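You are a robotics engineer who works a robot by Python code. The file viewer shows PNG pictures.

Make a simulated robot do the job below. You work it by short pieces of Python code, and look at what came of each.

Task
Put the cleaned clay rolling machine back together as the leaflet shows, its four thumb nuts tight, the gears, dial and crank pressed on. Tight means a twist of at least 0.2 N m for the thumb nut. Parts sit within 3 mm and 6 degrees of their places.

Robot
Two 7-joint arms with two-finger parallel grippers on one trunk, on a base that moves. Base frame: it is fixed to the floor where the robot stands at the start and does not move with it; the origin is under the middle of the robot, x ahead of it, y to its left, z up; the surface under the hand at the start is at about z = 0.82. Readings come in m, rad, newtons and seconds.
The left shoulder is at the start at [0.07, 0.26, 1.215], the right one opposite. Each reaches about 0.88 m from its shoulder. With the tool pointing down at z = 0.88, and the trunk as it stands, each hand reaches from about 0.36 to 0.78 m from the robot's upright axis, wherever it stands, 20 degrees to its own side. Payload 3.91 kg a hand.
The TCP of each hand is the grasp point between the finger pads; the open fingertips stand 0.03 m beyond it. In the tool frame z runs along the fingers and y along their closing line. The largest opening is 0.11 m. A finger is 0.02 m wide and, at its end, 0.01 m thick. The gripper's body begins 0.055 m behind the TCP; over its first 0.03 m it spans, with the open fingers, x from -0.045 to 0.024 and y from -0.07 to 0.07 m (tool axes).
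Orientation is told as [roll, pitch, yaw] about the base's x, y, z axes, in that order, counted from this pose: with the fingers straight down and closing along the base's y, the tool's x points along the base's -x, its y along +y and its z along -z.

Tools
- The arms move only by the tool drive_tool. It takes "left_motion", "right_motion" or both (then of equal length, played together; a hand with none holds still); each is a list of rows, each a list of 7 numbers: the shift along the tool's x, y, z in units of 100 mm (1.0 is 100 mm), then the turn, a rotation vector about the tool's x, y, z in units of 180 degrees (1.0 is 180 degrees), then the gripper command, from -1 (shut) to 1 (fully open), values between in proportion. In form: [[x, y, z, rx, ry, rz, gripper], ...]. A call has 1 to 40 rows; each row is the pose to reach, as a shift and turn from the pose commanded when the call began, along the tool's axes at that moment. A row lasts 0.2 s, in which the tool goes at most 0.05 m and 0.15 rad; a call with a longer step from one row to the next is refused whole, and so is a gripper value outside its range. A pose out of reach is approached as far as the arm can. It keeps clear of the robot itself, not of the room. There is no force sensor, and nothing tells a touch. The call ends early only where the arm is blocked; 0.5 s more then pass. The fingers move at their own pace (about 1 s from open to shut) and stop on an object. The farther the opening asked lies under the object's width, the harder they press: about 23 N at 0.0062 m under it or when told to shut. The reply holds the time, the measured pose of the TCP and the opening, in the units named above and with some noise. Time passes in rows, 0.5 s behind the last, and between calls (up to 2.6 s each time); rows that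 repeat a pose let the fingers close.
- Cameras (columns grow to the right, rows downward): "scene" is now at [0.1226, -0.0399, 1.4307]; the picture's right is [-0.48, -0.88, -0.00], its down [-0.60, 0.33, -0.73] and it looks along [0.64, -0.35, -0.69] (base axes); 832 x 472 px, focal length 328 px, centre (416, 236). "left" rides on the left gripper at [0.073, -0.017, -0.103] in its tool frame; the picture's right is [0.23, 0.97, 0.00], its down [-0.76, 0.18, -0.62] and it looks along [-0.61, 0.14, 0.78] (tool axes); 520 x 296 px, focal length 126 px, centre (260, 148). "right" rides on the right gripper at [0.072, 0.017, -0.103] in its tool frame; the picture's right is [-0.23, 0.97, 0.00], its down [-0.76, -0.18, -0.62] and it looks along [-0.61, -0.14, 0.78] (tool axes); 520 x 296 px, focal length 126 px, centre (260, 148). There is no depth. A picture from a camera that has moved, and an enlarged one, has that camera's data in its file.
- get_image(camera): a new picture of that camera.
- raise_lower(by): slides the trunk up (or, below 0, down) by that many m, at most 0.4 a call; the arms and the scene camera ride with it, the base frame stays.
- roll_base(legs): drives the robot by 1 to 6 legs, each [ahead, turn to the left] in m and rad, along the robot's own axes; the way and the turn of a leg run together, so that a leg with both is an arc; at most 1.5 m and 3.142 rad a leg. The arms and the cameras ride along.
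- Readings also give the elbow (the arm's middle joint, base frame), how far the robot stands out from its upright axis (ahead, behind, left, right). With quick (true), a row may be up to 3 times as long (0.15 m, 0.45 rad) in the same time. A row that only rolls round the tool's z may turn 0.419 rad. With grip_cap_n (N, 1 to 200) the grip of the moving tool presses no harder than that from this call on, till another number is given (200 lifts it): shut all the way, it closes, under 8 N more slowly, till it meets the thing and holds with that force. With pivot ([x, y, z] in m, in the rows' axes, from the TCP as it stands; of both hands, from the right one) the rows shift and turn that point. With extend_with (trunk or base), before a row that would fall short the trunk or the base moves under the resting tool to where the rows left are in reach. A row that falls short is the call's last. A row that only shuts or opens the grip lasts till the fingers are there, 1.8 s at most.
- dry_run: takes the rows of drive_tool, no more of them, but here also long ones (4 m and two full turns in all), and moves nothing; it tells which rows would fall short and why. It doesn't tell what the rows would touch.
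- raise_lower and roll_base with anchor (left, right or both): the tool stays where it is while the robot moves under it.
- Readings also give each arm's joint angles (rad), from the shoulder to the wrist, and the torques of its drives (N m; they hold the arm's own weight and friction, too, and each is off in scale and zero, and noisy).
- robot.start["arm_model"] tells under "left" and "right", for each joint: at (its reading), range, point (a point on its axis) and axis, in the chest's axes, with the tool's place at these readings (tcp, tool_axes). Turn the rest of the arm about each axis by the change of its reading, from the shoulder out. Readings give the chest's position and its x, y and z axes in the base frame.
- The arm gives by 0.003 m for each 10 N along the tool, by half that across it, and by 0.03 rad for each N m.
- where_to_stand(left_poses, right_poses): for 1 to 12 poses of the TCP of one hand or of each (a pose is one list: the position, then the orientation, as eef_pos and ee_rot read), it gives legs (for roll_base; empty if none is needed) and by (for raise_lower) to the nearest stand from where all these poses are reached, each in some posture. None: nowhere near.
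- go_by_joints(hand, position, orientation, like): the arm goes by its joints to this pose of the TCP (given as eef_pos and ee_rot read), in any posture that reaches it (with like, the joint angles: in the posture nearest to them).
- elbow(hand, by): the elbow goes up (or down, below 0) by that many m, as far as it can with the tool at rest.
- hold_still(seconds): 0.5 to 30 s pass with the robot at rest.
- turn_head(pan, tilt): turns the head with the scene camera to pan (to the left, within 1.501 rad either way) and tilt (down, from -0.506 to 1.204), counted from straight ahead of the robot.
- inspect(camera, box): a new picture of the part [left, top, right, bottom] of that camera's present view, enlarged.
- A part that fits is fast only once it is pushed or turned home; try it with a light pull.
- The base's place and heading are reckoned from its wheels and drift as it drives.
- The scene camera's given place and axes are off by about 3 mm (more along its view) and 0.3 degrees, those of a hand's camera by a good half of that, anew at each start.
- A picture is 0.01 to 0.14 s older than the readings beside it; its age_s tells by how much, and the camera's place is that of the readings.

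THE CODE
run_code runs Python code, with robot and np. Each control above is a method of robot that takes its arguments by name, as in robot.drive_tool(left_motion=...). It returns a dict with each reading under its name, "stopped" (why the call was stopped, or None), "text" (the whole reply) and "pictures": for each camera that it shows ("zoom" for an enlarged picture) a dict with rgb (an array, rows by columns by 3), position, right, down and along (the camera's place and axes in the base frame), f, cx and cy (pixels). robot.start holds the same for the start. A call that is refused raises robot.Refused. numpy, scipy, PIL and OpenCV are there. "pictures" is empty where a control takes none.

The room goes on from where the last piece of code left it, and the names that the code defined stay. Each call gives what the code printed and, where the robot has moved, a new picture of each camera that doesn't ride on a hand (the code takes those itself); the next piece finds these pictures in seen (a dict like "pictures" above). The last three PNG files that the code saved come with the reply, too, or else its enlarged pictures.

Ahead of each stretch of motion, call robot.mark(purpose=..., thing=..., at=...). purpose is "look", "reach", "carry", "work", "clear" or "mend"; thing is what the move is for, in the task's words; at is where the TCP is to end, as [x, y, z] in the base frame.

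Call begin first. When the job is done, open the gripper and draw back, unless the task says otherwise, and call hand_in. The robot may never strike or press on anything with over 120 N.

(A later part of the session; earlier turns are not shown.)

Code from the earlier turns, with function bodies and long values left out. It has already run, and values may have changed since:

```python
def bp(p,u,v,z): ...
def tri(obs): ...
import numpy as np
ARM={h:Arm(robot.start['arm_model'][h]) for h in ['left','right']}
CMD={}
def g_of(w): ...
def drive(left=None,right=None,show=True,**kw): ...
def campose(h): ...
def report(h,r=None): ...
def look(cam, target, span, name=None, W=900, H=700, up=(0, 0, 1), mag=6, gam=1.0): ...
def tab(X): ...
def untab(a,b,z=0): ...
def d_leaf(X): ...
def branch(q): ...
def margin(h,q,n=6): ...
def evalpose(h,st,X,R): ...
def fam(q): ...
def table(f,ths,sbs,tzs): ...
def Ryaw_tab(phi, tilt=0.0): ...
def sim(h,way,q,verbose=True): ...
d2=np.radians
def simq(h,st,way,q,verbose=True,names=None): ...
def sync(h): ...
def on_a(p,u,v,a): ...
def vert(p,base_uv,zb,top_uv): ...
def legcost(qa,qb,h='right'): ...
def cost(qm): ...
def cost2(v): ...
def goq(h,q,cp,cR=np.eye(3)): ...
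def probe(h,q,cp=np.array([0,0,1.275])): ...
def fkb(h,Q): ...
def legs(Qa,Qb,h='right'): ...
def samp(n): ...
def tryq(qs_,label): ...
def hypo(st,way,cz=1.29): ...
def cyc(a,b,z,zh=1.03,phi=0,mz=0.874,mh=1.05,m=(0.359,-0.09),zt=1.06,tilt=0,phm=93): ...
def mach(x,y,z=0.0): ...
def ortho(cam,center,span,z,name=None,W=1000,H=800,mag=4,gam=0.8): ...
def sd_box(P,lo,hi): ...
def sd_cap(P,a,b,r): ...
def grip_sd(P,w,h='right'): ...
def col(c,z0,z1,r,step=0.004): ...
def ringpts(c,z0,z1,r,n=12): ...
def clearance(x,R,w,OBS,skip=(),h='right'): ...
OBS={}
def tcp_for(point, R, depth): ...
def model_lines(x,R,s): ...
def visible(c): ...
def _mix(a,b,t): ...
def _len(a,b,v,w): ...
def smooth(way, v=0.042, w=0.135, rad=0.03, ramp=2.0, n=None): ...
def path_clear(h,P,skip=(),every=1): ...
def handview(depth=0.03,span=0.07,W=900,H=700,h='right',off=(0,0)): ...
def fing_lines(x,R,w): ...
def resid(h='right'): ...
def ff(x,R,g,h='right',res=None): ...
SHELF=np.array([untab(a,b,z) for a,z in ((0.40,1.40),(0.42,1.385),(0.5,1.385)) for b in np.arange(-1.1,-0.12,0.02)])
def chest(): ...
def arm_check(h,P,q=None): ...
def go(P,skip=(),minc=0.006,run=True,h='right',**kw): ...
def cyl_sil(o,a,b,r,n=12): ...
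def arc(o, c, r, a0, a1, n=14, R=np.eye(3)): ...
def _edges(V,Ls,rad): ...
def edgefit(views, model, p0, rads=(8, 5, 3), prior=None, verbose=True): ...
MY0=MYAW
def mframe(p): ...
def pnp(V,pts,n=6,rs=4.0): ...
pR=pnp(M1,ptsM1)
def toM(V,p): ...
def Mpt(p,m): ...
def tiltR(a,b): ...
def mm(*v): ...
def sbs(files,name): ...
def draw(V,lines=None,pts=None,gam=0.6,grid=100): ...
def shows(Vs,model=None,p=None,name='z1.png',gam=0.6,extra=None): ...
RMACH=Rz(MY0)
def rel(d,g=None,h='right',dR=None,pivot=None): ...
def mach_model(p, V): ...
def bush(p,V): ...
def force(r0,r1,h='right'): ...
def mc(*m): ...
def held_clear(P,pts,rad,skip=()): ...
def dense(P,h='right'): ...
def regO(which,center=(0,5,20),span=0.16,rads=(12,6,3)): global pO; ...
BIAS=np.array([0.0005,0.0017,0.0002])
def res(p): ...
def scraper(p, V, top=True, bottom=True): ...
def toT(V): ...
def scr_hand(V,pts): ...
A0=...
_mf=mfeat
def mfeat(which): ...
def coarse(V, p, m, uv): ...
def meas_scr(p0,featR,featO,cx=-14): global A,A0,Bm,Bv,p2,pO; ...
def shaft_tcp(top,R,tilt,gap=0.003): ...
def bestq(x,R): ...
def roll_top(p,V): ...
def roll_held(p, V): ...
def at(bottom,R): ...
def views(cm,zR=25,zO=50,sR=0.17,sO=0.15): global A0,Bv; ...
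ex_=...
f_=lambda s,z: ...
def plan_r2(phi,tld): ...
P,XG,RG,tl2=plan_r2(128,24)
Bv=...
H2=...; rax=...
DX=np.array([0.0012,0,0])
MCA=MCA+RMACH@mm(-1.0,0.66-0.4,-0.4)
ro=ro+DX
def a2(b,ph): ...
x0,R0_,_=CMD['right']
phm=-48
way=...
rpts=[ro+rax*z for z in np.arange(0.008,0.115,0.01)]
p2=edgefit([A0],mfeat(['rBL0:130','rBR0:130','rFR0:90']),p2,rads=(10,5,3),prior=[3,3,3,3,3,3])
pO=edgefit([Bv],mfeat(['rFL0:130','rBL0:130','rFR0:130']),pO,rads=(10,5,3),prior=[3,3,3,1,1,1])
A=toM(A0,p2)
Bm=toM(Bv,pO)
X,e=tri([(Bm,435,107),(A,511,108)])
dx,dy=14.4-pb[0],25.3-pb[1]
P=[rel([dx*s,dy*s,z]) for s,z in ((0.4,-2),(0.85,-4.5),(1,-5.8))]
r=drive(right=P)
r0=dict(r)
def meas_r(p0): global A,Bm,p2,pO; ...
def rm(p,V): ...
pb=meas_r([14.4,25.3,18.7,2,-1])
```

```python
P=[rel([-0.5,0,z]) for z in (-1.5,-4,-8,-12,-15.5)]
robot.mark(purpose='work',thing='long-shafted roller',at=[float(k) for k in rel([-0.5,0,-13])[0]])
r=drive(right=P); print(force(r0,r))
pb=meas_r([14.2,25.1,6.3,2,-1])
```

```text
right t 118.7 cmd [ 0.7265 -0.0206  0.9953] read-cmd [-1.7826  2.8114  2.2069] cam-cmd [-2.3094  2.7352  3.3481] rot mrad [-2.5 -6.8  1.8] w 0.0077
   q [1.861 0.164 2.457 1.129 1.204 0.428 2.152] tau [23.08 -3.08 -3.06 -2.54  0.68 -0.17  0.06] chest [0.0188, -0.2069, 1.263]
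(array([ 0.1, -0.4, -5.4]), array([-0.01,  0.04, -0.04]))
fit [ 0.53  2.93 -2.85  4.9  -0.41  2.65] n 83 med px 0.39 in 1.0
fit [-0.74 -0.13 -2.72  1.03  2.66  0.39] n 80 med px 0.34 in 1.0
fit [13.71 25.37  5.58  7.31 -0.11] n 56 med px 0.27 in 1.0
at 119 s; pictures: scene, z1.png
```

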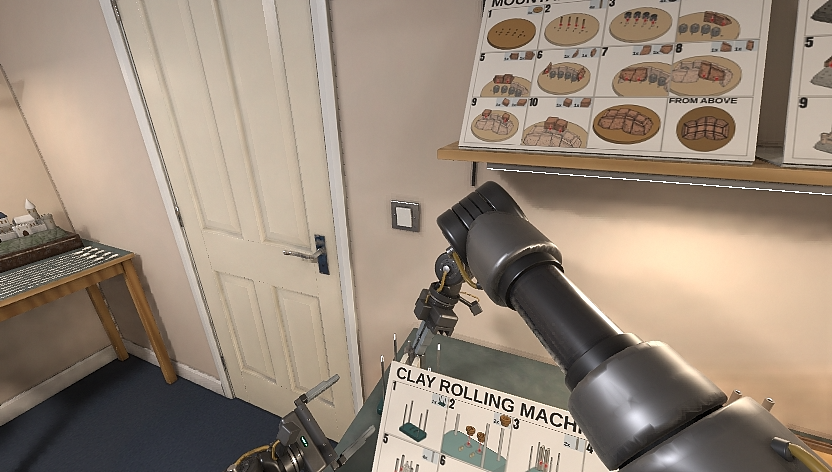

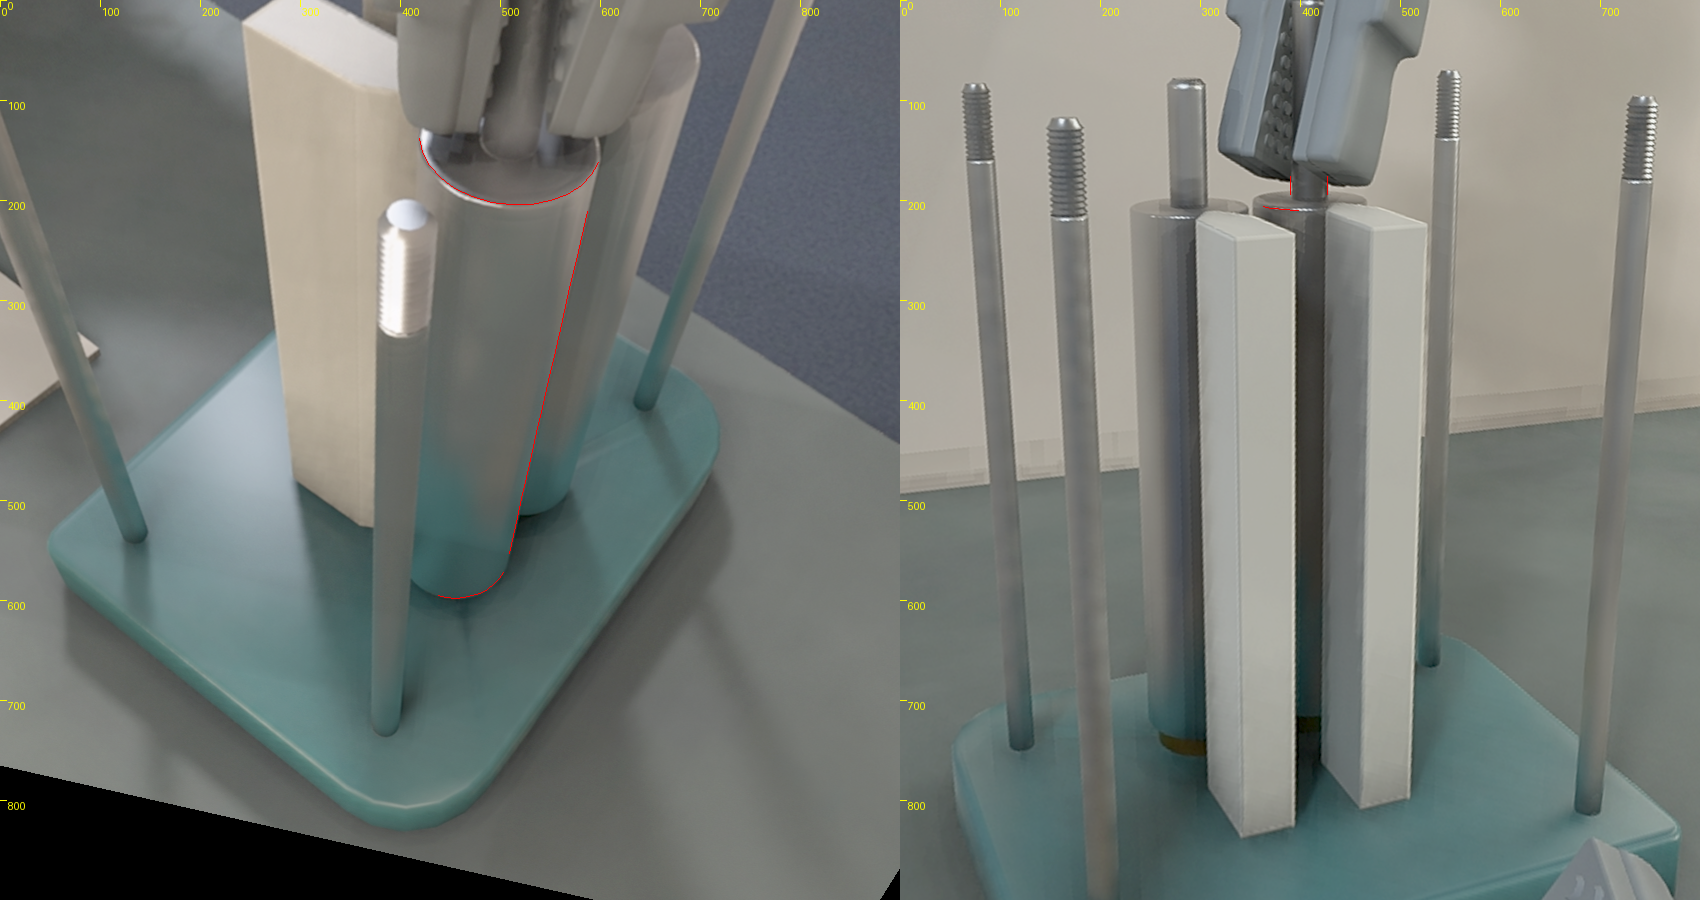

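```python
OBS['roR']=np.vstack([ringpts(mc(14,25,0),0.84,MCA[2]+0.127,0.0125),col(mc(14,25,0),0.96,MCA[2]+0.169,0.004)])
OBS['roL']=np.vstack([ringpts(mc(-14,25,0),0.84,MCA[2]+0.127,0.0125),col(mc(-14,25,0),0.96,MCA[2]+0.153,0.004)])
RODS=dict(BL=(-54,37),BR=(54,37),FL=(-54,-37),FR=(54,-37))
for n,(x_,y) in RODS.items(): OBS['r'+n]=col(mc(x_,y,0),0.84,MCA[2]+0.153,0.003)
tlt=d2(-7)
def tube_tcp(top,R): return np.array(top)-[0,0,0.016]-R[:,2]*0.016
for n,m in RODS.items():
    print(n)
    for phi in (-30,0,20,45,70,90,110):
        R=Ryaw_tab(d2(phi),tlt); hi=tube_tcp(mc(*m,127+156),R); lo=tube_tcp(mc(*m,127),R); bq=bestq(hi,R)
        print('   ',phi,clearance(lo,R,0.022,OBS,skip=('r'+n,)),clearance(hi,R,0.022,OBS,skip=('r'+n,))[0],bq)
for phi in (-75,-60,-45,90):
    R=Ryaw_tab(d2(phi),tlt); print(phi,[(clearance(tube_tcp(untab(0.5165,b,0.95),R),R,0.028,OBS,skip=(n,)),bestq(tube_tcp(untab(0.5165,b,0.95),R),R)[0]) for n,b in (('t1',-0.6497),('t4',-0.8005))])
```

```text
BL
    -30 (0.0016, 'roL', 'finger') 0.0952 (np.float64(0.22), array([ 1.96, -0.07,  2.34,  0.81,  1.16,  0.86,  2.26]))
    0 (0.0023, 'roL', 'finger') 0.0942 (np.float64(0.27), array([ 1.97, -0.13,  2.25,  0.92,  1.16,  0.7 ,  1.68]))
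    20 (-0.0006, 'roL', 'finger') 0.0937 (np.float64(0.26), array([ 1.98, -0.14,  2.23,  0.97,  1.16,  0.64,  1.3 ]))
    45 (0.008, 'roL', 'finger') 0.0958 (np.float64(0.28), array([ 1.99, -0.12,  2.25,  1.  ,  1.16,  0.6 ,  0.84]))
    70 (0.0139, 'roR', 'bump') 0.1001 (np.float64(0.26), array([ 2.  , -0.08,  2.3 ,  0.98,  1.16,  0.63,  0.39]))
    90 (0.0133, 'roL', 'finger') 0.101 (np.float64(0.21), array([ 1.97, -0.03,  2.29,  0.89,  1.26,  0.63,  0.12]))
    110 (0.0077, 'roL', 'finger') 0.0977 (np.float64(0.18), array([ 1.97,  0.03,  2.39,  0.81,  1.26,  0.73, -0.2 ]))
BR
    -30 (0.0053, 'roR', 'finger') 0.0853 (np.float64(0.25), array([ 2.14, -0.15,  2.3 ,  1.42,  0.87,  0.66,  1.71]))
    0 (0.0008, 'roR', 'finger') 0.084 (np.float64(0.24), array([ 2.15, -0.16,  2.29,  1.48,  0.87,  0.58,  1.15]))
    20 (0.0035, 'roR', 'finger') 0.0847 (np.float64(0.26), array([ 2.17, -0.14,  2.3 ,  1.5 ,  0.87,  0.54,  0.78]))
    45 (0.0017, 'roR', 'finger') 0.086 (np.float64(0.27), array([ 2.15, -0.13,  2.25,  1.5 ,  0.97,  0.5 ,  0.37]))
    70 (0.0076, 'roR', 'finger') 0.0868 (np.float64(0.3), array([ 2.13, -0.1 ,  2.21,  1.46,  1.06,  0.49, -0.03]))
    90 (0.0149, 'roR', 'finger') 0.0885 (np.float64(0.31), array([ 2.14, -0.06,  2.25,  1.43,  1.06,  0.53, -0.37]))
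    110 (0.0194, 'roR', 'finger') 0.0899 (np.float64(0.31), array([ 2.11, -0.04,  2.22,  1.36,  1.16,  0.55, -0.65]))
FL
    -30 (0.0228, 'sL', 'finger') 0.0896 (np.float64(0.1), array([ 2.13, -0.29,  2.47,  1.29,  0.87,  0.76,  1.99]))
    0 (0.0118, 'sL', 'finger') 0.0927 (np.float64(0.09), array([ 2.15, -0.31,  2.44,  1.36,  0.87,  0.66,  1.44]))
    20 (0.0129, 'sL', 'finger') 0.0996 (np.float64(0.09), array([ 2.16, -0.31,  2.44,  1.39,  0.87,  0.61,  1.07]))
    45 (0.0125, 'sL', 'finger') 0.1035 (np.float64(0.1), array([ 2.18, -0.28,  2.46,  1.41,  0.87,  0.58,  0.61]))
    70 (0.0109, 'sL', 'finger') 0.0942 (np.float64(0.14), array([ 2.16, -0.26,  2.42,  1.39,  0.97,  0.55,  0.2 ]))
    90 (0.0187, 'sL', 'finger') 0.0899 (np.float64(0.16), array([ 2.13, -0.24,  2.37,  1.34,  1.06,  0.54, -0.09]))
    110 (0.024, 'sL', 'finger') 0.0901 (np.float64(0.18), array([ 2.1 , -0.22,  2.33,  1.28,  1.16,  0.55, -0.38]))
FR
    -30 (0.0118, 'sR', 'finger') 0.0762 (np.float64(0.1), array([ 2.28, -0.27,  2.46,  1.72,  0.68,  0.59,  1.61]))
    0 (0.0094, 'sR', 'finger') 0.0865 (np.float64(0.1), array([ 2.3 , -0.27,  2.46,  1.77,  0.68,  0.51,  1.06]))
    20 (0.015, 'sR', 'finger') 0.0797 (np.float64(0.11), array([ 2.28, -0.29,  2.39,  1.78,  0.77,  0.46,  0.72]))
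    45 (0.0238, 'sR', 'finger') 0.0736 (np.float64(0.15), array([ 2.3 , -0.24,  2.42,  1.79,  0.77,  0.44,  0.26]))
    70 (0.0268, 'sR', 'finger') 0.0724 (np.float64(0.17), array([ 2.27, -0.23,  2.37,  1.77,  0.87,  0.44, -0.16]))
    90 (0.0222, 'sR', 'finger') 0.0752 (np.float64(0.18), array([ 2.24, -0.22,  2.32,  1.74,  0.97,  0.45, -0.48]))
    110 (0.0145, 'sR', 'finger') 0.0736 (np.float64(0.22), array([ 2.25, -0.18,  2.35,  1.7 ,  0.97,  0.5 , -0.82]))
-75 [((0.0296, 't2', 'finger'), np.float64(0.53)), ((0.0261, 't3', 'finger'), np.float64(0.53))]
-60 [((0.0249, 't2', 'finger'), np.float64(0.54)), ((0.0214, 't3', 'finger'), np.float64(0.56))]
-45 [((0.0179, 't2', 'finger'), np.float64(0.55)), ((0.0145, 't3', 'finger'), np.float64(0.57))]
90 [((0.0267, 'wall', 'drum'), np.float64(0.44)), ((0.0267, 'wall', 'drum'), np.float64(0.48))]
at 119 s; pictures: none, as the robot has not moved
```

```python
RT=Ryaw_tab(d2(90),0); XT=untab(0.5173,-0.6509,0.950)
x0,R0_,_=CMD['right']; go_=g_of(0.019)
P=[(x0+[0,0,0.0025],R0_,go_),(x0+[0,0,0.0025],R0_,go_)]
way=[P[-1],(x0+[0,0,0.06],R0_,go_),(x0+[0,0,0.06]+RMACH@mm(70,-15,0),Ryaw_tab(d2(-35),d2(18)),go_),(untab(0.36,-0.42,1.02),Ryaw_tab(d2(35),d2(5)),g_of(0.028)),(XT+[0,0,0.055],RT,g_of(0.028)),(XT+[0,0,0.040],RT,g_of(0.028))]
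P+=smooth(way,rad=[0.02,0.04,0.08,0.012])
print(path_clear('right',dense(P)[3:]))
robot.mark(purpose='reach',thing='first spacer tube',at=[float(k) for k in XT])
r=go(P,skip=('roR',),minc=0.005)
def tube_top(p,V):
    o=V['position']; c=mm(*p[:3]); return [arc(o,c,.007,0,345,24),arc(o,c-[0,0,.127],.007,-50,50,8)]+cyl_sil(o,c-[0,0,.12],c-[0,0,.02],.007,8)
if r:
    H1=look('right',XT-[0,0,0.03],0.12,W=900,H=900,up=[0,0,1]); shows([H1],tube_top,(XT+BIAS)*1e3)
    Bv=look('left',Mpt(pO,(0,10,85)),0.19,W=800,H=900); draw(Bv).save('z2.png')
```

```text
(0.0028, 'roL', 'tip', 0)
24 rows (0.0027, 'roL', 'tip', 0) {'q': array([ 1.72,  0.87,  1.75,  0.98,  1.38,  0.25, -0.91]), 'err': np.float64(0.0), 'leaf': np.float64(0.13), 'shelf': np.float64(0.023), 'marg': np.float64(0.07)} every row is in reach
NOT RUN
at 119 s; pictures: scene
```

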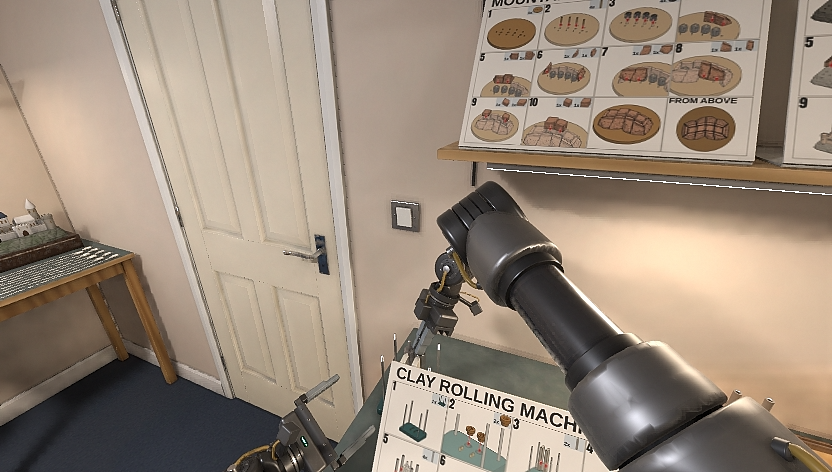

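```python
r=go(P,skip=('roR',),minc=0.002)
if r:
    H1=look('right',XT-[0,0,0.03],0.12,W=900,H=900,up=[0,0,1]); shows([H1],tube_top,(XT+BIAS)*1e3)
    Bv=look('left',Mpt(pO,(0,10,85)),0.19,W=800,H=900); draw(Bv).save('z2.png')
```

```text
24 rows (0.0027, 'roL', 'tip', 0) {'q': array([ 1.72,  0.87,  1.75,  0.98,  1.38,  0.25, -0.91]), 'err': np.float64(0.0), 'leaf': np.float64(0.13), 'shelf': np.float64(0.023), 'marg': np.float64(0.07)} every row is in reach
right t 123.9 cmd [ 0.7906 -0.568   0.99  ] read-cmd [0.3876 3.7575 0.    ] cam-cmd [0.1091 4.0717 1.0208] rot mrad [ 3.4 -1.7  0.9] w 0.0274
   q [ 1.848  0.862  1.854  1.07   1.213  0.389 -1.028] tau [12.39 -7.18 -6.13 -1.81  0.09 -0.18  0.02] chest [0.0206, -0.2079, 1.2626]
at 124 s; pictures: scene, z1.png, z2.png
```

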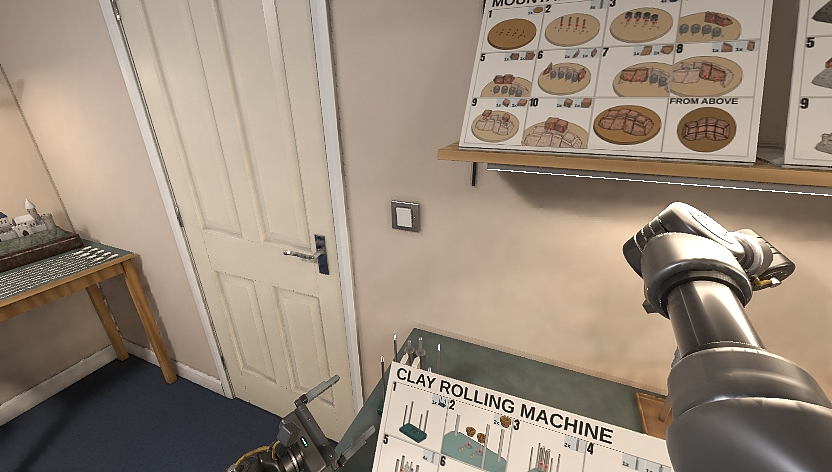

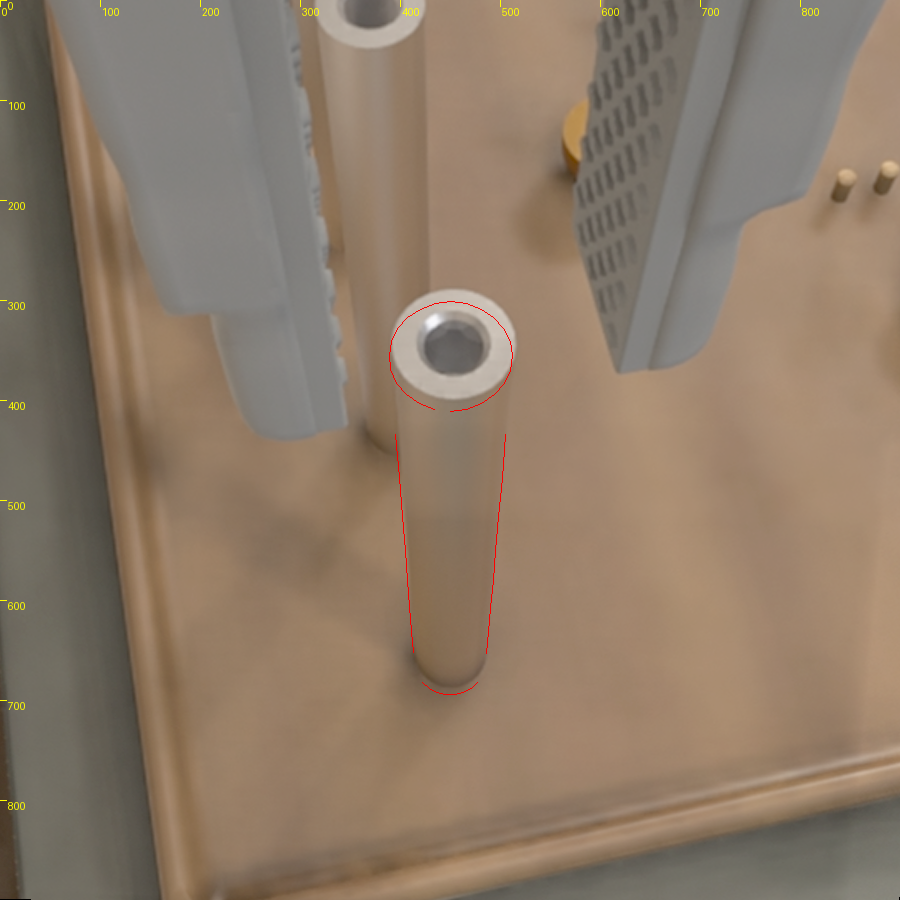

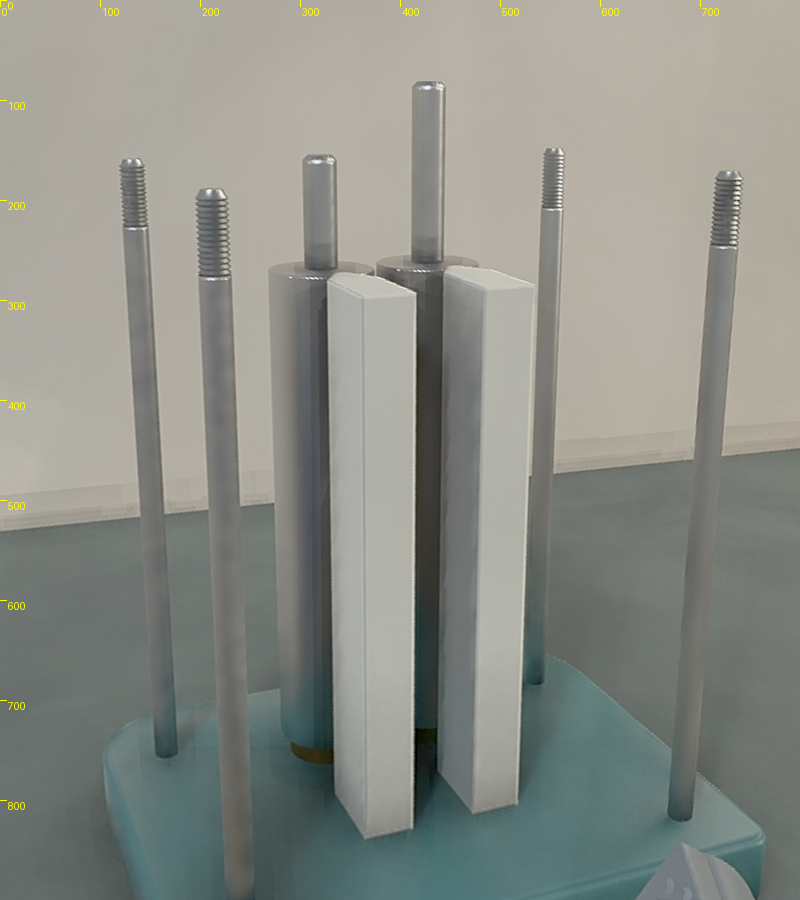

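```python
p=edgefit([H1],tube_top,bp(H1,453.5,344,0.951)*1e3,rads=(8,5,3),prior=[5,5,2]); top=mm(*p); print(tab(top))
XT=top+RT@DX-BIAS; XT[2]=top[2]; print(tab(XT))
x0,R0_,g0=CMD['right']; T=(XT,RT,g0)
P=smooth([CMD['right'],T],v=0.018,ramp=1.5); P+=[P[-1],(T[0],T[1],-1.0)]
r=go(P,skip=('t1',),minc=0.007)
def tube_held(p,V):
    o=V['position']; R=tiltR(p[3],p[4]); c=mm(*p[:3]); z=R[:,2]; r=0.007
    Ls=[arc(o,c,r,-60,60,8,R)]+cyl_sil(o,c+z*.003,c+z*V.get('z1',.075),r,12)
    if V['cam']=='right': Ls.append(arc(o,c+z*.127,r,-40,40,8,R)); Ls.append(arc(o,c+z*.127,r,140,220,8,R))
    return Ls
def tube_in_hand(top):
    global ro,rax
    H2=look('right',top-[0,0,0.035],0.10,W=800,H=900,up=[0,0,1]); H2['x'],H2['R'],_=campose('right')
    c0=H2['x']+H2['R']@(ro-DX if 'have_t' in globals() else np.array([-0.0012,0,0.127]))
    p=edgefit([H2],tube_held,[*(c0*1e3),0,0],rads=(16,8,4),prior=[3,3,1,15,15]); shows([H2],tube_held,p)
    ro=H2['R'].T@(mm(*p[:3])-H2['x'])+DX; rax=H2['R'].T@tiltR(p[3],p[4])[:,2]; print(ro*1e3,rax)
if r: tube_in_hand(top); have_t=1
```

```text
fit [ 790.45 -567.28  951.1 ] n 48 med px 0.35 in 1.0
[ 0.517  -0.6503  0.9511]
[ 0.5168 -0.6508  0.9511]
6 rows (0.0264, 'wall', 'drum', 0) {'q': array([ 1.75,  0.89,  1.96,  1.03,  1.16,  0.36, -1.02]), 'err': np.float64(0.0), 'leaf': np.float64(0.129), 'shelf': np.float64(0.042), 'marg': np.float64(0.26)} every row is in reach
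right t 125.8 cmd [ 0.7901 -0.5678  0.9511] read-cmd [ 0.2694  4.1915 -0.4984] cam-cmd [-0.4668  2.1579  1.016 ] rot mrad [ 2.6 -3.9 -0.4] w 0.0134
   q [ 1.744  0.881  1.957  1.044  1.164  0.346 -1.025] tau [12.34 -4.04 -5.55 -1.96  0.22 -0.01  0.05] chest [0.0207, -0.2084, 1.2626]
fit [ 789.66 -569.09  824.69  -17.86    2.94] n 40 med px 0.57 in 0.88
[ -2.618    0.095  127.4157] [ 0.0213  0.0036 -0.9998]
at 126 s; pictures: scene, z1.png
```

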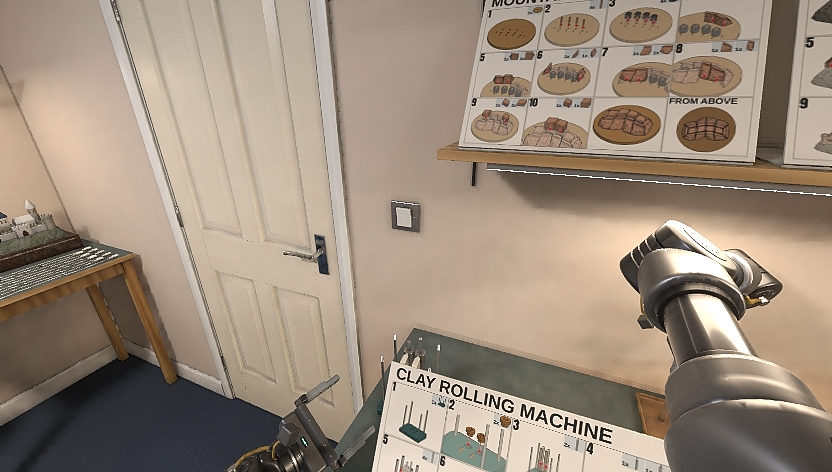

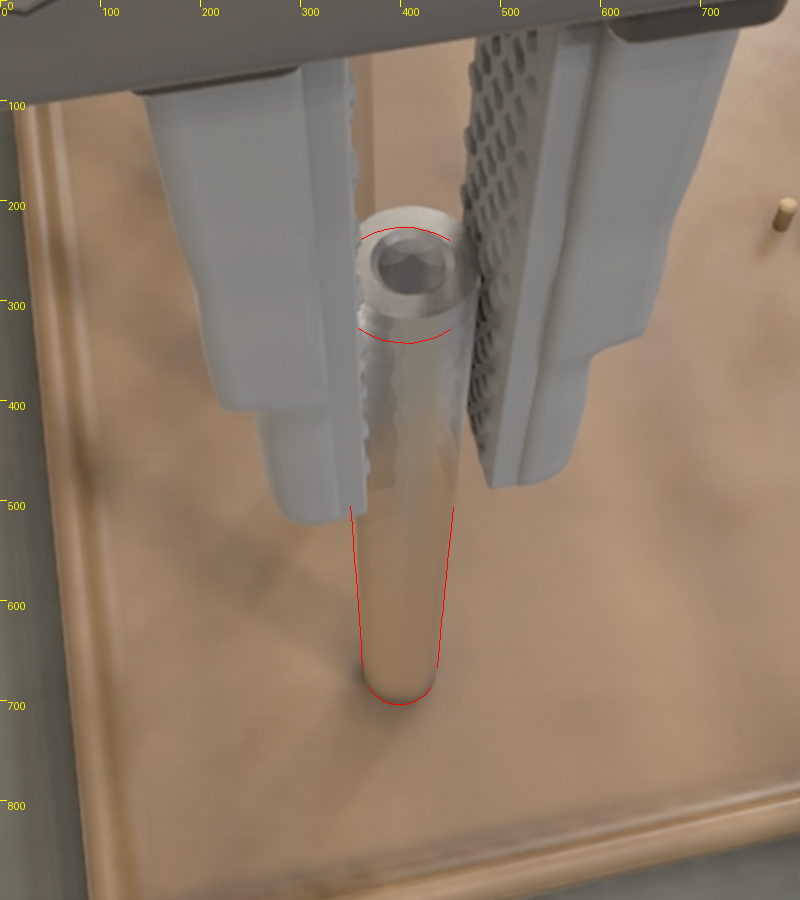

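```python
import inspect as _I
import dis
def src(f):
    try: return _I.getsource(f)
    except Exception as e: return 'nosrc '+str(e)
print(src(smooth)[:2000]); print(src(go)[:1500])
print({k:(type(v).__name__, getattr(v,'shape',None)) for k,v in OBS.items()})
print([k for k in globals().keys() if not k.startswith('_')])
```

```text
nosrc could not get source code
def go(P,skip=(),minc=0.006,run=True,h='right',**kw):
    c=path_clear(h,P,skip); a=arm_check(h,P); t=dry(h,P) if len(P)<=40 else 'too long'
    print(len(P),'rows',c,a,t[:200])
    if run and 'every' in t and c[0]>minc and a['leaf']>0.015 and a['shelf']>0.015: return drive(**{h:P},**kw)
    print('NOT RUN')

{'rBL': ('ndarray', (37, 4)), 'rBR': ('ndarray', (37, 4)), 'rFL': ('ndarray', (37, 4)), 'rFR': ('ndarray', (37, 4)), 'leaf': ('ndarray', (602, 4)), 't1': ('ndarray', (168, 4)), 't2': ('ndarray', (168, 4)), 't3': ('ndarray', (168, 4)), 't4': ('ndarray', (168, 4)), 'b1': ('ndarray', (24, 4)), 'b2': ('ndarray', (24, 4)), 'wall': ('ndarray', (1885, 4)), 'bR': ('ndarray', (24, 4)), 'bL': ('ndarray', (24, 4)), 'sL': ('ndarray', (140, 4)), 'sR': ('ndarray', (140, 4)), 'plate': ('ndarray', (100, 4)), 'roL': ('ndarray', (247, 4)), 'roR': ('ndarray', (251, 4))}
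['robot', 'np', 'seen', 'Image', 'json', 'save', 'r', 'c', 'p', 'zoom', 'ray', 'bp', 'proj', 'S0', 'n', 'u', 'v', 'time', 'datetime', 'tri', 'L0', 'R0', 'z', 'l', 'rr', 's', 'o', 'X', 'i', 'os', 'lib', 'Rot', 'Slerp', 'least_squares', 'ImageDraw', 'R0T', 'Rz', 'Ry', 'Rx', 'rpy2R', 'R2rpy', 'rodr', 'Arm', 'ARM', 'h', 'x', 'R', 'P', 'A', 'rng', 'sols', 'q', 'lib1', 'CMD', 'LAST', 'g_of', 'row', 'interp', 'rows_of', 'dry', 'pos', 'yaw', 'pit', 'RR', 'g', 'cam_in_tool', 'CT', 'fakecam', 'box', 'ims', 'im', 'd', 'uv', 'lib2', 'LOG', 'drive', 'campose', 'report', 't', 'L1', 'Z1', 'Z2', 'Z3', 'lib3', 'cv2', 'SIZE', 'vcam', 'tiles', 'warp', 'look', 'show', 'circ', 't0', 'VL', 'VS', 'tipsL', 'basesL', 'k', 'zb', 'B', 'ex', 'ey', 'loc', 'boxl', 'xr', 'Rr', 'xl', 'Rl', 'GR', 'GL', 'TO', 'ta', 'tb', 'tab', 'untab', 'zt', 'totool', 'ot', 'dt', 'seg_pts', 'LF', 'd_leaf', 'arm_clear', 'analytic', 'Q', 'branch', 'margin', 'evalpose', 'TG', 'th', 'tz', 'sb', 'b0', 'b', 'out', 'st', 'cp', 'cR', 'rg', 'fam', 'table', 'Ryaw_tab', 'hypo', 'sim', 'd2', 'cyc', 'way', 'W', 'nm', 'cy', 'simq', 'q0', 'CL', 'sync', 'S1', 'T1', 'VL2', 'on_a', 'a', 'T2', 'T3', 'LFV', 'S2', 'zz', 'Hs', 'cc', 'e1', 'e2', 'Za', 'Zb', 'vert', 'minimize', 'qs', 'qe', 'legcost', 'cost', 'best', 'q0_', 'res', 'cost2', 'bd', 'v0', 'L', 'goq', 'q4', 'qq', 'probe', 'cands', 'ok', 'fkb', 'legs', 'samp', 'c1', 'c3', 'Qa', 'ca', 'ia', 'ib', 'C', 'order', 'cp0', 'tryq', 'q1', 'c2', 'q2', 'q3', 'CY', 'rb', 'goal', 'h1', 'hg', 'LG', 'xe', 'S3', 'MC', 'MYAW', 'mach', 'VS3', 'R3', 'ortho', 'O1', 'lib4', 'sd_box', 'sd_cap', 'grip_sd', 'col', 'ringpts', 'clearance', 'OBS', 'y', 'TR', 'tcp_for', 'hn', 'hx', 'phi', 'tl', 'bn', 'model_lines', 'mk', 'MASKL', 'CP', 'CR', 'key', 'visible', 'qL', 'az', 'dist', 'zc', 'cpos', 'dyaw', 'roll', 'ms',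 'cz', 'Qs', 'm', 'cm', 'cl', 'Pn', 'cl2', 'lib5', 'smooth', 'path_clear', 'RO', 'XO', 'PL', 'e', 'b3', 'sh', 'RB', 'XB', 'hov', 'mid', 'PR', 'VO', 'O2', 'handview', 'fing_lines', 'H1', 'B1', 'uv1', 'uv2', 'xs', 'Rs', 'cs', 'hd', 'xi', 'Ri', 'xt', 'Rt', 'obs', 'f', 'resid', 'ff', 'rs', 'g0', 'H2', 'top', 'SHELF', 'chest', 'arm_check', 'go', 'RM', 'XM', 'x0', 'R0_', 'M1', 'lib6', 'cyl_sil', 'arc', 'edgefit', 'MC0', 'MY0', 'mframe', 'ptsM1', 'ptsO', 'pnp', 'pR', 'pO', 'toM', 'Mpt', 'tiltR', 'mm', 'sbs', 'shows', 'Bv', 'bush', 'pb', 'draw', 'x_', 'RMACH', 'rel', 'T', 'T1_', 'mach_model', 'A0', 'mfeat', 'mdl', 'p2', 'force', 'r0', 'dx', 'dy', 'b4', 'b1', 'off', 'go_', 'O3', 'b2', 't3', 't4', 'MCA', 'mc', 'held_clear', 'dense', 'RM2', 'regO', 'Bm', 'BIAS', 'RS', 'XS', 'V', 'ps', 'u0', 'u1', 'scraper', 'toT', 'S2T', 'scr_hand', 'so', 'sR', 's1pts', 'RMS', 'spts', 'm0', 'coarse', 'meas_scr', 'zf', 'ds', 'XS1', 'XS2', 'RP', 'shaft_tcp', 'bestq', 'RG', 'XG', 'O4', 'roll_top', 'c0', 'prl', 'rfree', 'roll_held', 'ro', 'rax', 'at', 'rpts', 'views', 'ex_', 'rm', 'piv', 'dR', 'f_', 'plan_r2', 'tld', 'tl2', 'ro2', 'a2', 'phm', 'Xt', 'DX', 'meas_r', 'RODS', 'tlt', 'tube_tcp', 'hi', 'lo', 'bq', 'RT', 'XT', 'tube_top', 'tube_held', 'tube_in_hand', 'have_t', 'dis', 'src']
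at 126 s; pictures: none, as the robot has not moved
```

```python
def tube_in_hand(top,init=(-0.004,0,0.127),rads=(8,4,3)):
    global ro,rax,H2
    H2=look('right',top-[0,0,0.035],0.10,W=800,H=900,up=[0,0,1]); H2['x'],H2['R'],_=campose('right')
    c0=H2['x']+H2['R']@np.array(init)
    p=edgefit([H2],tube_held,[*(c0*1e3),0,0],rads=rads,prior=[3,3,1,6,6]); shows([H2],tube_held,p)
    ro=H2['R'].T@(mm(*p[:3])-H2['x'])+DX; rax=H2['R'].T@tiltR(p[3],p[4])[:,2]; print(ro*1e3,rax)
tube_in_hand(CMD['right'][0])
print(RODS, DX, MY0, RMACH)
report('right')
```

```text
fit [ 789.56 -569.1   825.09   -0.52   -5.41] n 47 med px 0.58 in 1.0
[ -2.6406  -0.0076 127.0102] [ 0.0028 -0.002  -1.    ]
{'BL': (-54, 37), 'BR': (54, 37), 'FL': (-54, -37), 'FR': (54, -37)} [0.0012 0.     0.    ] -1.662929744812548 [[-0.092   0.9958  0.    ]
 [-0.9958 -0.092  -0.    ]
 [-0.      0.      1.    ]]
right t 125.8 cmd [ 0.7901 -0.5678  0.9511] read-cmd [ 0.2694  4.1915 -0.4984] cam-cmd [-0.4668  2.1579  1.016 ] rot mrad [ 2.6 -3.9 -0.4] w 0.0134
   q [ 1.744  0.881  1.957  1.044  1.164  0.346 -1.025] tau [12.34 -4.04 -5.55 -1.96  0.22 -0.01  0.05] chest [0.0207, -0.2084, 1.2626]
at 126 s; pictures: z1.png
```

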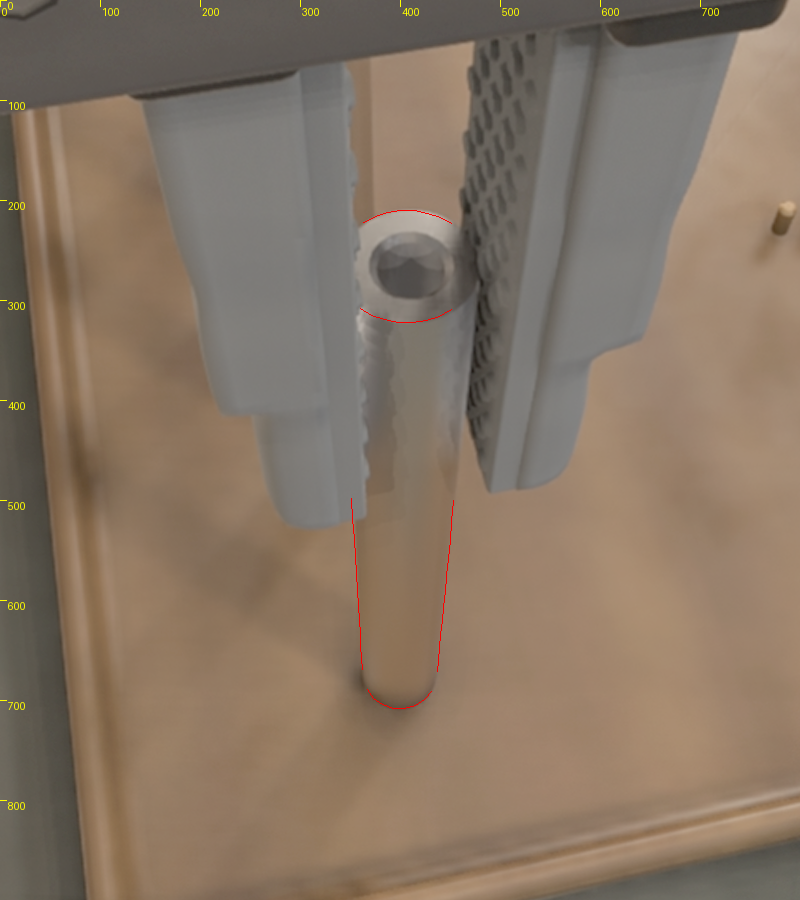

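```python
OBS.pop('t1',None)
print({k:np.round(tab(mc(*v,0)),3) for k,v in RODS.items()}, tab(CMD['right'][0]))
def tpts(): return [ro-rax*0+np.array([0,0,-z]) for z in np.arange(0,0.125,0.006)]
def hov_tube(k,z,R=None):
    R=RT if R is None else R
    return mc(*RODS[k],z)-R@ro
x0=CMD['right'][0]; Xh=hov_tube('BL',156)
print(tab(Xh))
a0,b0,_=tab(x0); ah,bh,zh=tab(Xh)
way=[CMD['right'],(x0+[0,0,0.055],RT,-1),(untab(0.39,-0.56,1.03),RT,-1),(untab(0.37,-0.47,1.145),RT,-1),(Xh+[0,0,0.018],RT,-1),(Xh,RT,-1)]
P=smooth(way,rad=[0.025,0.05,0.04,0.012])
print(held_clear(dense(P),tpts(),0.007)); go(P,run=False)
for p_ in P: print(np.round(tab(p_[0]),3))
```

```text
{'BL': array([ 0.372, -0.048,  0.837]), 'BR': array([ 0.379, -0.156,  0.837]), 'FL': array([ 0.298, -0.053,  0.837]), 'FR': array([ 0.305, -0.16 ,  0.837])} [ 0.5168 -0.6508  0.9511]
[ 0.3721 -0.0453  1.1195]
(-0.004, 'rBL', 112)
21 rows (0.0271, 'wall', 'drum', 0) {'q': array([1.88, 0.1 , 2.49, 0.51, 1.37, 0.97, 0.39]), 'err': np.float64(0.0), 'leaf': np.float64(0.133), 'shelf': np.float64(-0.041), 'marg': np.float64(0.02)} every row is in reach
NOT RUN
[ 0.517 -0.651  0.961]
[ 0.515 -0.65   0.992]
[ 0.489 -0.631  1.011]
[ 0.456 -0.607  1.018]
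[ 0.423 -0.583  1.024]
[ 0.397 -0.557  1.04 ]
[ 0.384 -0.531  1.068]
[ 0.378 -0.506  1.1  ]
[ 0.373 -0.478  1.13 ]
[ 0.37  -0.441  1.144]
[ 0.37  -0.4    1.144]
[ 0.371 -0.359  1.143]
[ 0.371 -0.318  1.142]
[ 0.371 -0.277  1.142]
[ 0.371 -0.236  1.141]
[ 0.371 -0.195  1.14 ]
[ 0.372 -0.154  1.139]
[ 0.372 -0.113  1.139]
[ 0.372 -0.072  1.138]
[ 0.372 -0.045  1.13 ]
[ 0.372 -0.045  1.12 ]
at 126 s; pictures: scene
```

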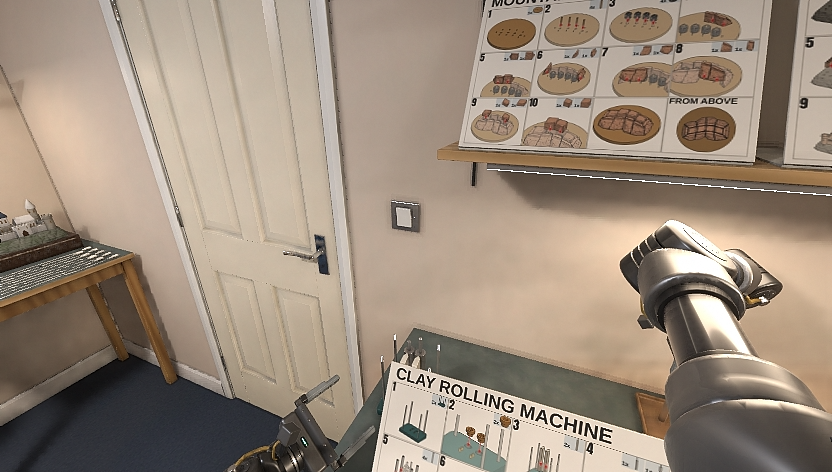

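```python
S_=np.array([tab(s) for s in SHELF]); print(S_.min(0),S_.max(0))
print(ARM['right'].lo,ARM['right'].hi) if hasattr(ARM['right'],'lo') else print(vars(ARM['right']).keys())
def shelf_d(x,R,q=None):
    cp,cR=chest()
    if q is None: q=bestq(x,R)[1]
    W=ARM['right'].fk(q)[2]@cR.T+cp
    return round(min(sd_cap(SHELF,a,b,r).min() for a,b,r in ((W[3],W[4],0.06),(W[4],W[5],0.058),(W[1],W[3],0.07))),3),np.round([tab(w) for w in W[3:]],3).tolist()
for k in RODS:
    X=hov_tube(k,156); print(k,bestq(X,RT),shelf_d(X,RT))
for a in (0.30,0.33,0.36):
    for z in (1.03,1.08,1.135):
        print(a,z,[ (shelf_d(untab(a,b,z),RT)[0], clearance(untab(a,b,z),RT,0.014,OBS)[0]) if bestq(untab(a,b,z),RT) else None for b in (-0.55,-0.4,-0.25,-0.15)])
```

```text
[ 0.4   -1.1    1.385] [ 0.5  -0.12  1.4 ]
dict_keys(['q0', 'rng', 'P', 'A', 'tcp', 'R'])
BL (np.float64(0.08), array([1.89, 0.09, 2.49, 0.53, 1.35, 0.97, 0.37])) (np.float64(-0.018), [[0.206, -0.242, 1.357], [0.395, -0.104, 1.355], [0.372, -0.045, 1.311], [0.372, -0.045, 1.256]])
BR (np.float64(0.31), array([ 2.07, -0.09,  2.18,  1.3 ,  1.16,  0.63, -0.23])) (np.float64(-0.018), [[0.143, -0.225, 1.429], [0.368, -0.197, 1.372], [0.379, -0.153, 1.309], [0.379, -0.154, 1.254]])
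FL (np.float64(0.17), array([ 2.07, -0.24,  2.34,  1.17,  1.16,  0.68,  0.06])) (np.float64(0.048), [[0.092, -0.193, 1.422], [0.299, -0.097, 1.371], [0.296, -0.047, 1.311], [0.296, -0.047, 1.256]])
FR (np.float64(0.17), array([ 2.25, -0.22,  2.39,  1.66,  0.87,  0.6 , -0.43])) (np.float64(0.057), [[0.078, -0.223, 1.48], [0.286, -0.197, 1.375], [0.305, -0.157, 1.311], [0.305, -0.157, 1.256]])
0.3 1.03 [(np.float64(0.065), 0.0275), (np.float64(0.092), 0.03), (np.float64(0.096), 0.0333), (np.float64(0.097), 0.0106)]
0.3 1.08 [(np.float64(0.072), 0.0577), (np.float64(0.071), 0.059), (np.float64(0.076), 0.0608), (np.float64(0.072), 0.0605)]
0.3 1.135 [(np.float64(0.065), 0.0698), (np.float64(0.065), 0.0726), (np.float64(0.063), 0.0757), (np.float64(0.058), 0.0778)]
0.33 1.03 [(np.float64(0.059), 0.0574), (np.float64(0.073), 0.06), (np.float64(0.076), 0.0632), (np.float64(0.079), 0.0127)]
0.33 1.08 [(np.float64(0.047), 0.0769), (np.float64(0.049), 0.0789), (np.float64(0.049), 0.0814), (np.float64(0.046), 0.0517)]
0.33 1.135 [(np.float64(0.037), 0.0988), (np.float64(0.037), 0.1016), (np.float64(0.035), 0.1048), (np.float64(0.029), 0.1025)]
0.36 1.03 [(np.float64(0.043), 0.0874), (np.float64(0.056), 0.09), (np.float64(0.062), 0.0824), (np.float64(0.061), 0.0106)]
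0.36 1.08 [(np.float64(0.028), 0.1014), (np.float64(0.029), 0.1037), (np.float64(0.027), 0.1025), (np.float64(0.023), 0.049)]
0.36 1.135 [(np.float64(0.013), 0.1283), (np.float64(0.013), 0.1311), (np.float64(0.008), 0.1343), (np.float64(-0.003), 0.1011)]
at 126 s; pictures: none, as the robot has not moved
```

```python
Xh=hov_tube('FL',156)
way=[CMD['right'],(x0+[0,0,0.055],RT,-1),(untab(0.345,-0.50,1.03),RT,-1),(untab(0.315,-0.26,1.138),RT,-1),(Xh+[0,0,0.016],RT,-1),(Xh,RT,-1)]
P=smooth(way,rad=[0.025,0.06,0.05,0.012])
hc=held_clear(dense(P)[:-2],tpts(),0.007); print(hc,len(dense(P)))
hc2=held_clear(dense(P),tpts(),0.007,skip=('rFL',)); print(hc2)
if hc2[0]>0.005:
    robot.mark(purpose='carry',thing='spacer tube',at=[float(v) for v in mc(-54,-37,128)])
    r=go(P)
    views(RODS['FL'],zR=150,zO=150,sR=0.16,sO=0.16); shows([A0,Bv])
```

```text
(0.0059, 'rFL', 94) 97
(0.0133, 'rFR', 80)
21 rows (0.0271, 'wall', 'drum', 0) {'q': array([ 1.97, -0.27,  2.08,  1.07,  1.42,  0.52,  0.21]), 'err': np.float64(0.0), 'leaf': np.float64(0.133), 'shelf': np.float64(0.025), 'marg': np.float64(0.02)} every row is in reach
right t 130.5 cmd [0.667  0.0596 1.1195] read-cmd [-0.3624  3.0829  0.9513] cam-cmd [-1.2246  2.733   0.9833] rot mrad [ 2.4 -3.8 -0.7] w 0.0134
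   q [ 2.068 -0.243  2.337  1.176  1.161  0.679  0.065] tau [25.73 -0.45 -5.41 -3.59  0.2  -0.19  0.  ] chest [0.0204, -0.2081, 1.2629]
at 130 s; pictures: scene, z1.png
```

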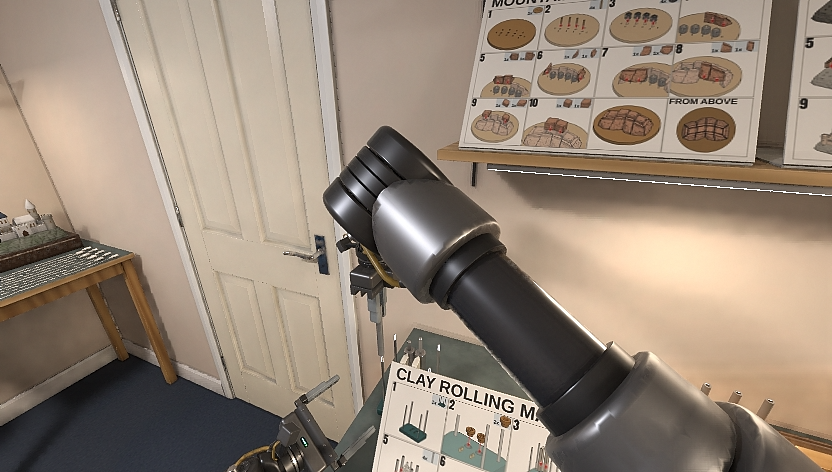

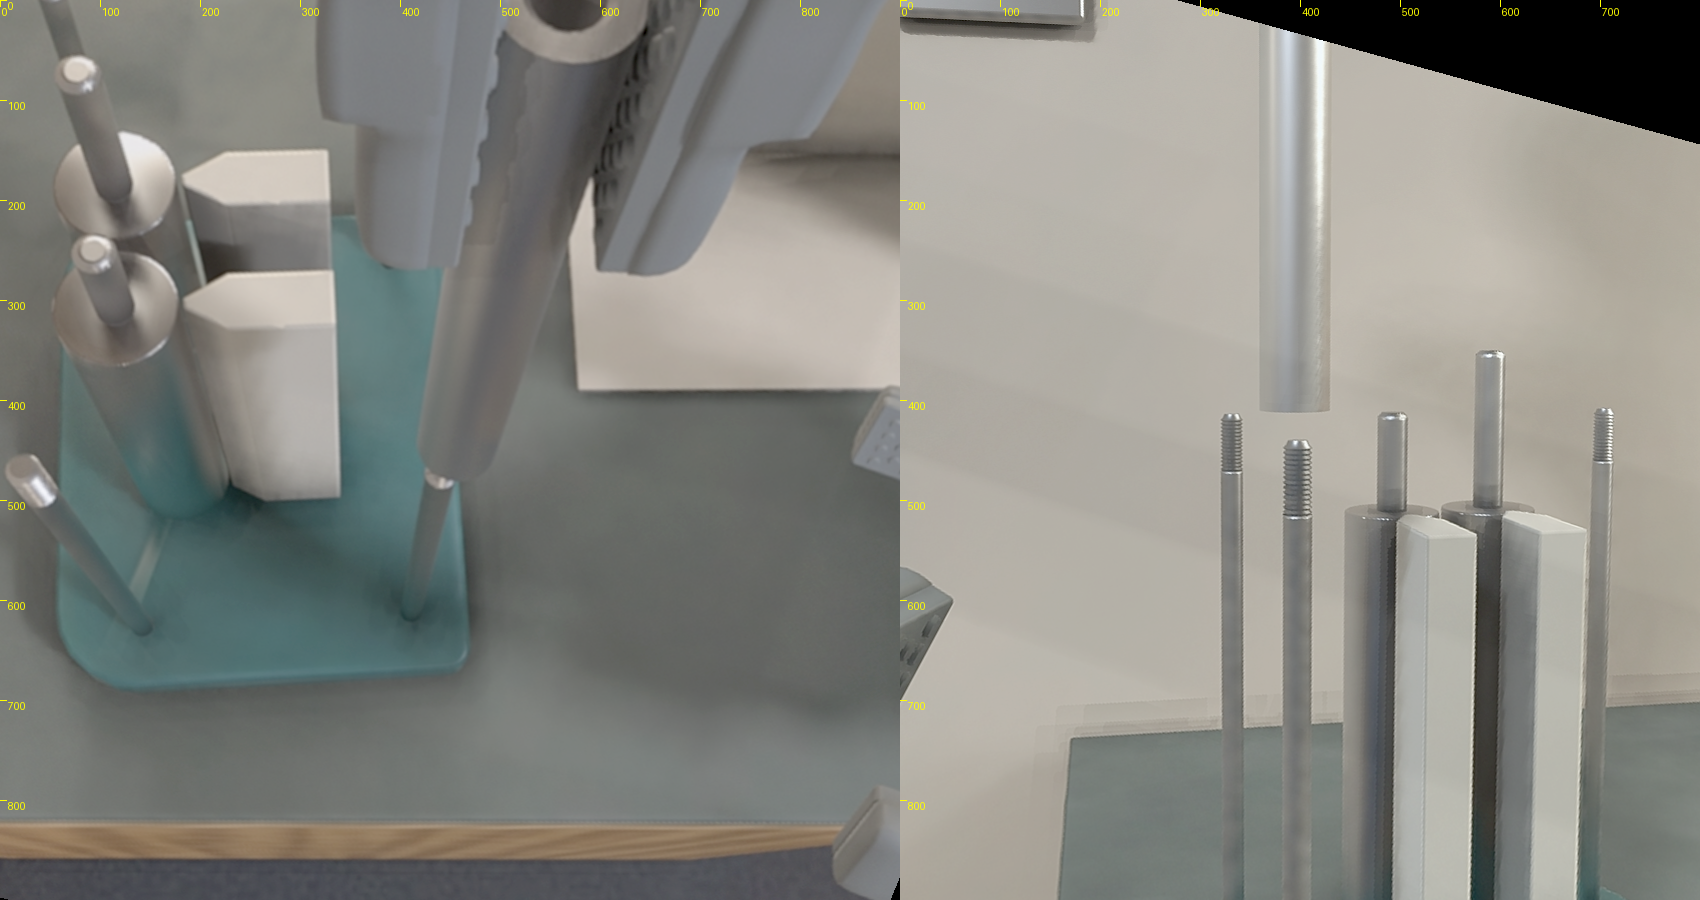

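```python
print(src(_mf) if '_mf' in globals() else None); print(p2,pR,pO)
def meas_t(k,fr,fo,z0=156,init=None,rr=(14,7,3)):
    global p2,pO,Am,Bm
    p2=edgefit([A0],mfeat(fr),p2,rads=rr,prior=[3,3,1,.3,.3,.3])
    pO=edgefit([Bv],mfeat(fo),pO,rads=(10,5,3),prior=[3,3,3,.3,.3,.3])
    shows([A0],mfeat(fr),p2,name='z2.png')
    Am=toM(A0,p2); Bm=toM(Bv,pO); Am['z1']=.06; Bm['z1']=.06
    p=edgefit([Am,Bm],tube_low,init or [*RODS[k],z0,0,0],rads=(10,5,3),prior=[3,3,3,8,8]); shows([Am,Bm],tube_low,p,extra=lambda V:[l for v in RODS.values() for l in cyl_sil(V['position'],mm(*v,100),mm(*v,151.5),.003,2)])
    return p
def tube_low(p,V):
    o=V['position']; R=tiltR(p[3],p[4]); c=mm(*p[:3]); z=R[:,2]; r=0.007
    return [arc(o,c,r,-60,60,8,R)]+cyl_sil(o,c+z*.003,c+z*V.get('z1',.06),r,12)
pt=meas_t('FL',['rFL0:130','rBL0:130'],['rFL70:130','rBL60:130','rBR60:130'])
```

```text
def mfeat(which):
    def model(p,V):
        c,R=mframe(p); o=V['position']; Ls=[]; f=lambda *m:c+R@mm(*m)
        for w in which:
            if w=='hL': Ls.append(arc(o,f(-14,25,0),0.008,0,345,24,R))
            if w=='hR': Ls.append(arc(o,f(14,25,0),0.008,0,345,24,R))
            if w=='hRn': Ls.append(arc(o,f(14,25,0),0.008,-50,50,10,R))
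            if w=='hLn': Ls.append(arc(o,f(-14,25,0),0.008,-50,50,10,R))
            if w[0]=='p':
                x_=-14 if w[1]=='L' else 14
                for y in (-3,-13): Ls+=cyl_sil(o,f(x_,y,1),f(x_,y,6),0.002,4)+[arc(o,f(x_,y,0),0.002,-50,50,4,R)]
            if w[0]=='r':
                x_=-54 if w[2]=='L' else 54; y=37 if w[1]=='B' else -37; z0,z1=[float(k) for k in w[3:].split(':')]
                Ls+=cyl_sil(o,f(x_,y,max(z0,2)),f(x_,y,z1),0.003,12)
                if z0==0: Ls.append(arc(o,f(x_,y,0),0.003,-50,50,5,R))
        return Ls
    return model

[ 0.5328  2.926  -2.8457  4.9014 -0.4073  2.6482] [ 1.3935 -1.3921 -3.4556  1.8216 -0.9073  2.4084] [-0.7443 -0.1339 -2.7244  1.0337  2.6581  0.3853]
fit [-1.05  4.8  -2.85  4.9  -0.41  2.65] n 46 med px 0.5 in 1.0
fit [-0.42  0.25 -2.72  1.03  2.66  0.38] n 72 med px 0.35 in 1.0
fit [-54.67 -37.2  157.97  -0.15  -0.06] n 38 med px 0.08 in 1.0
at 130 s; pictures: z2.png, z1.png
```

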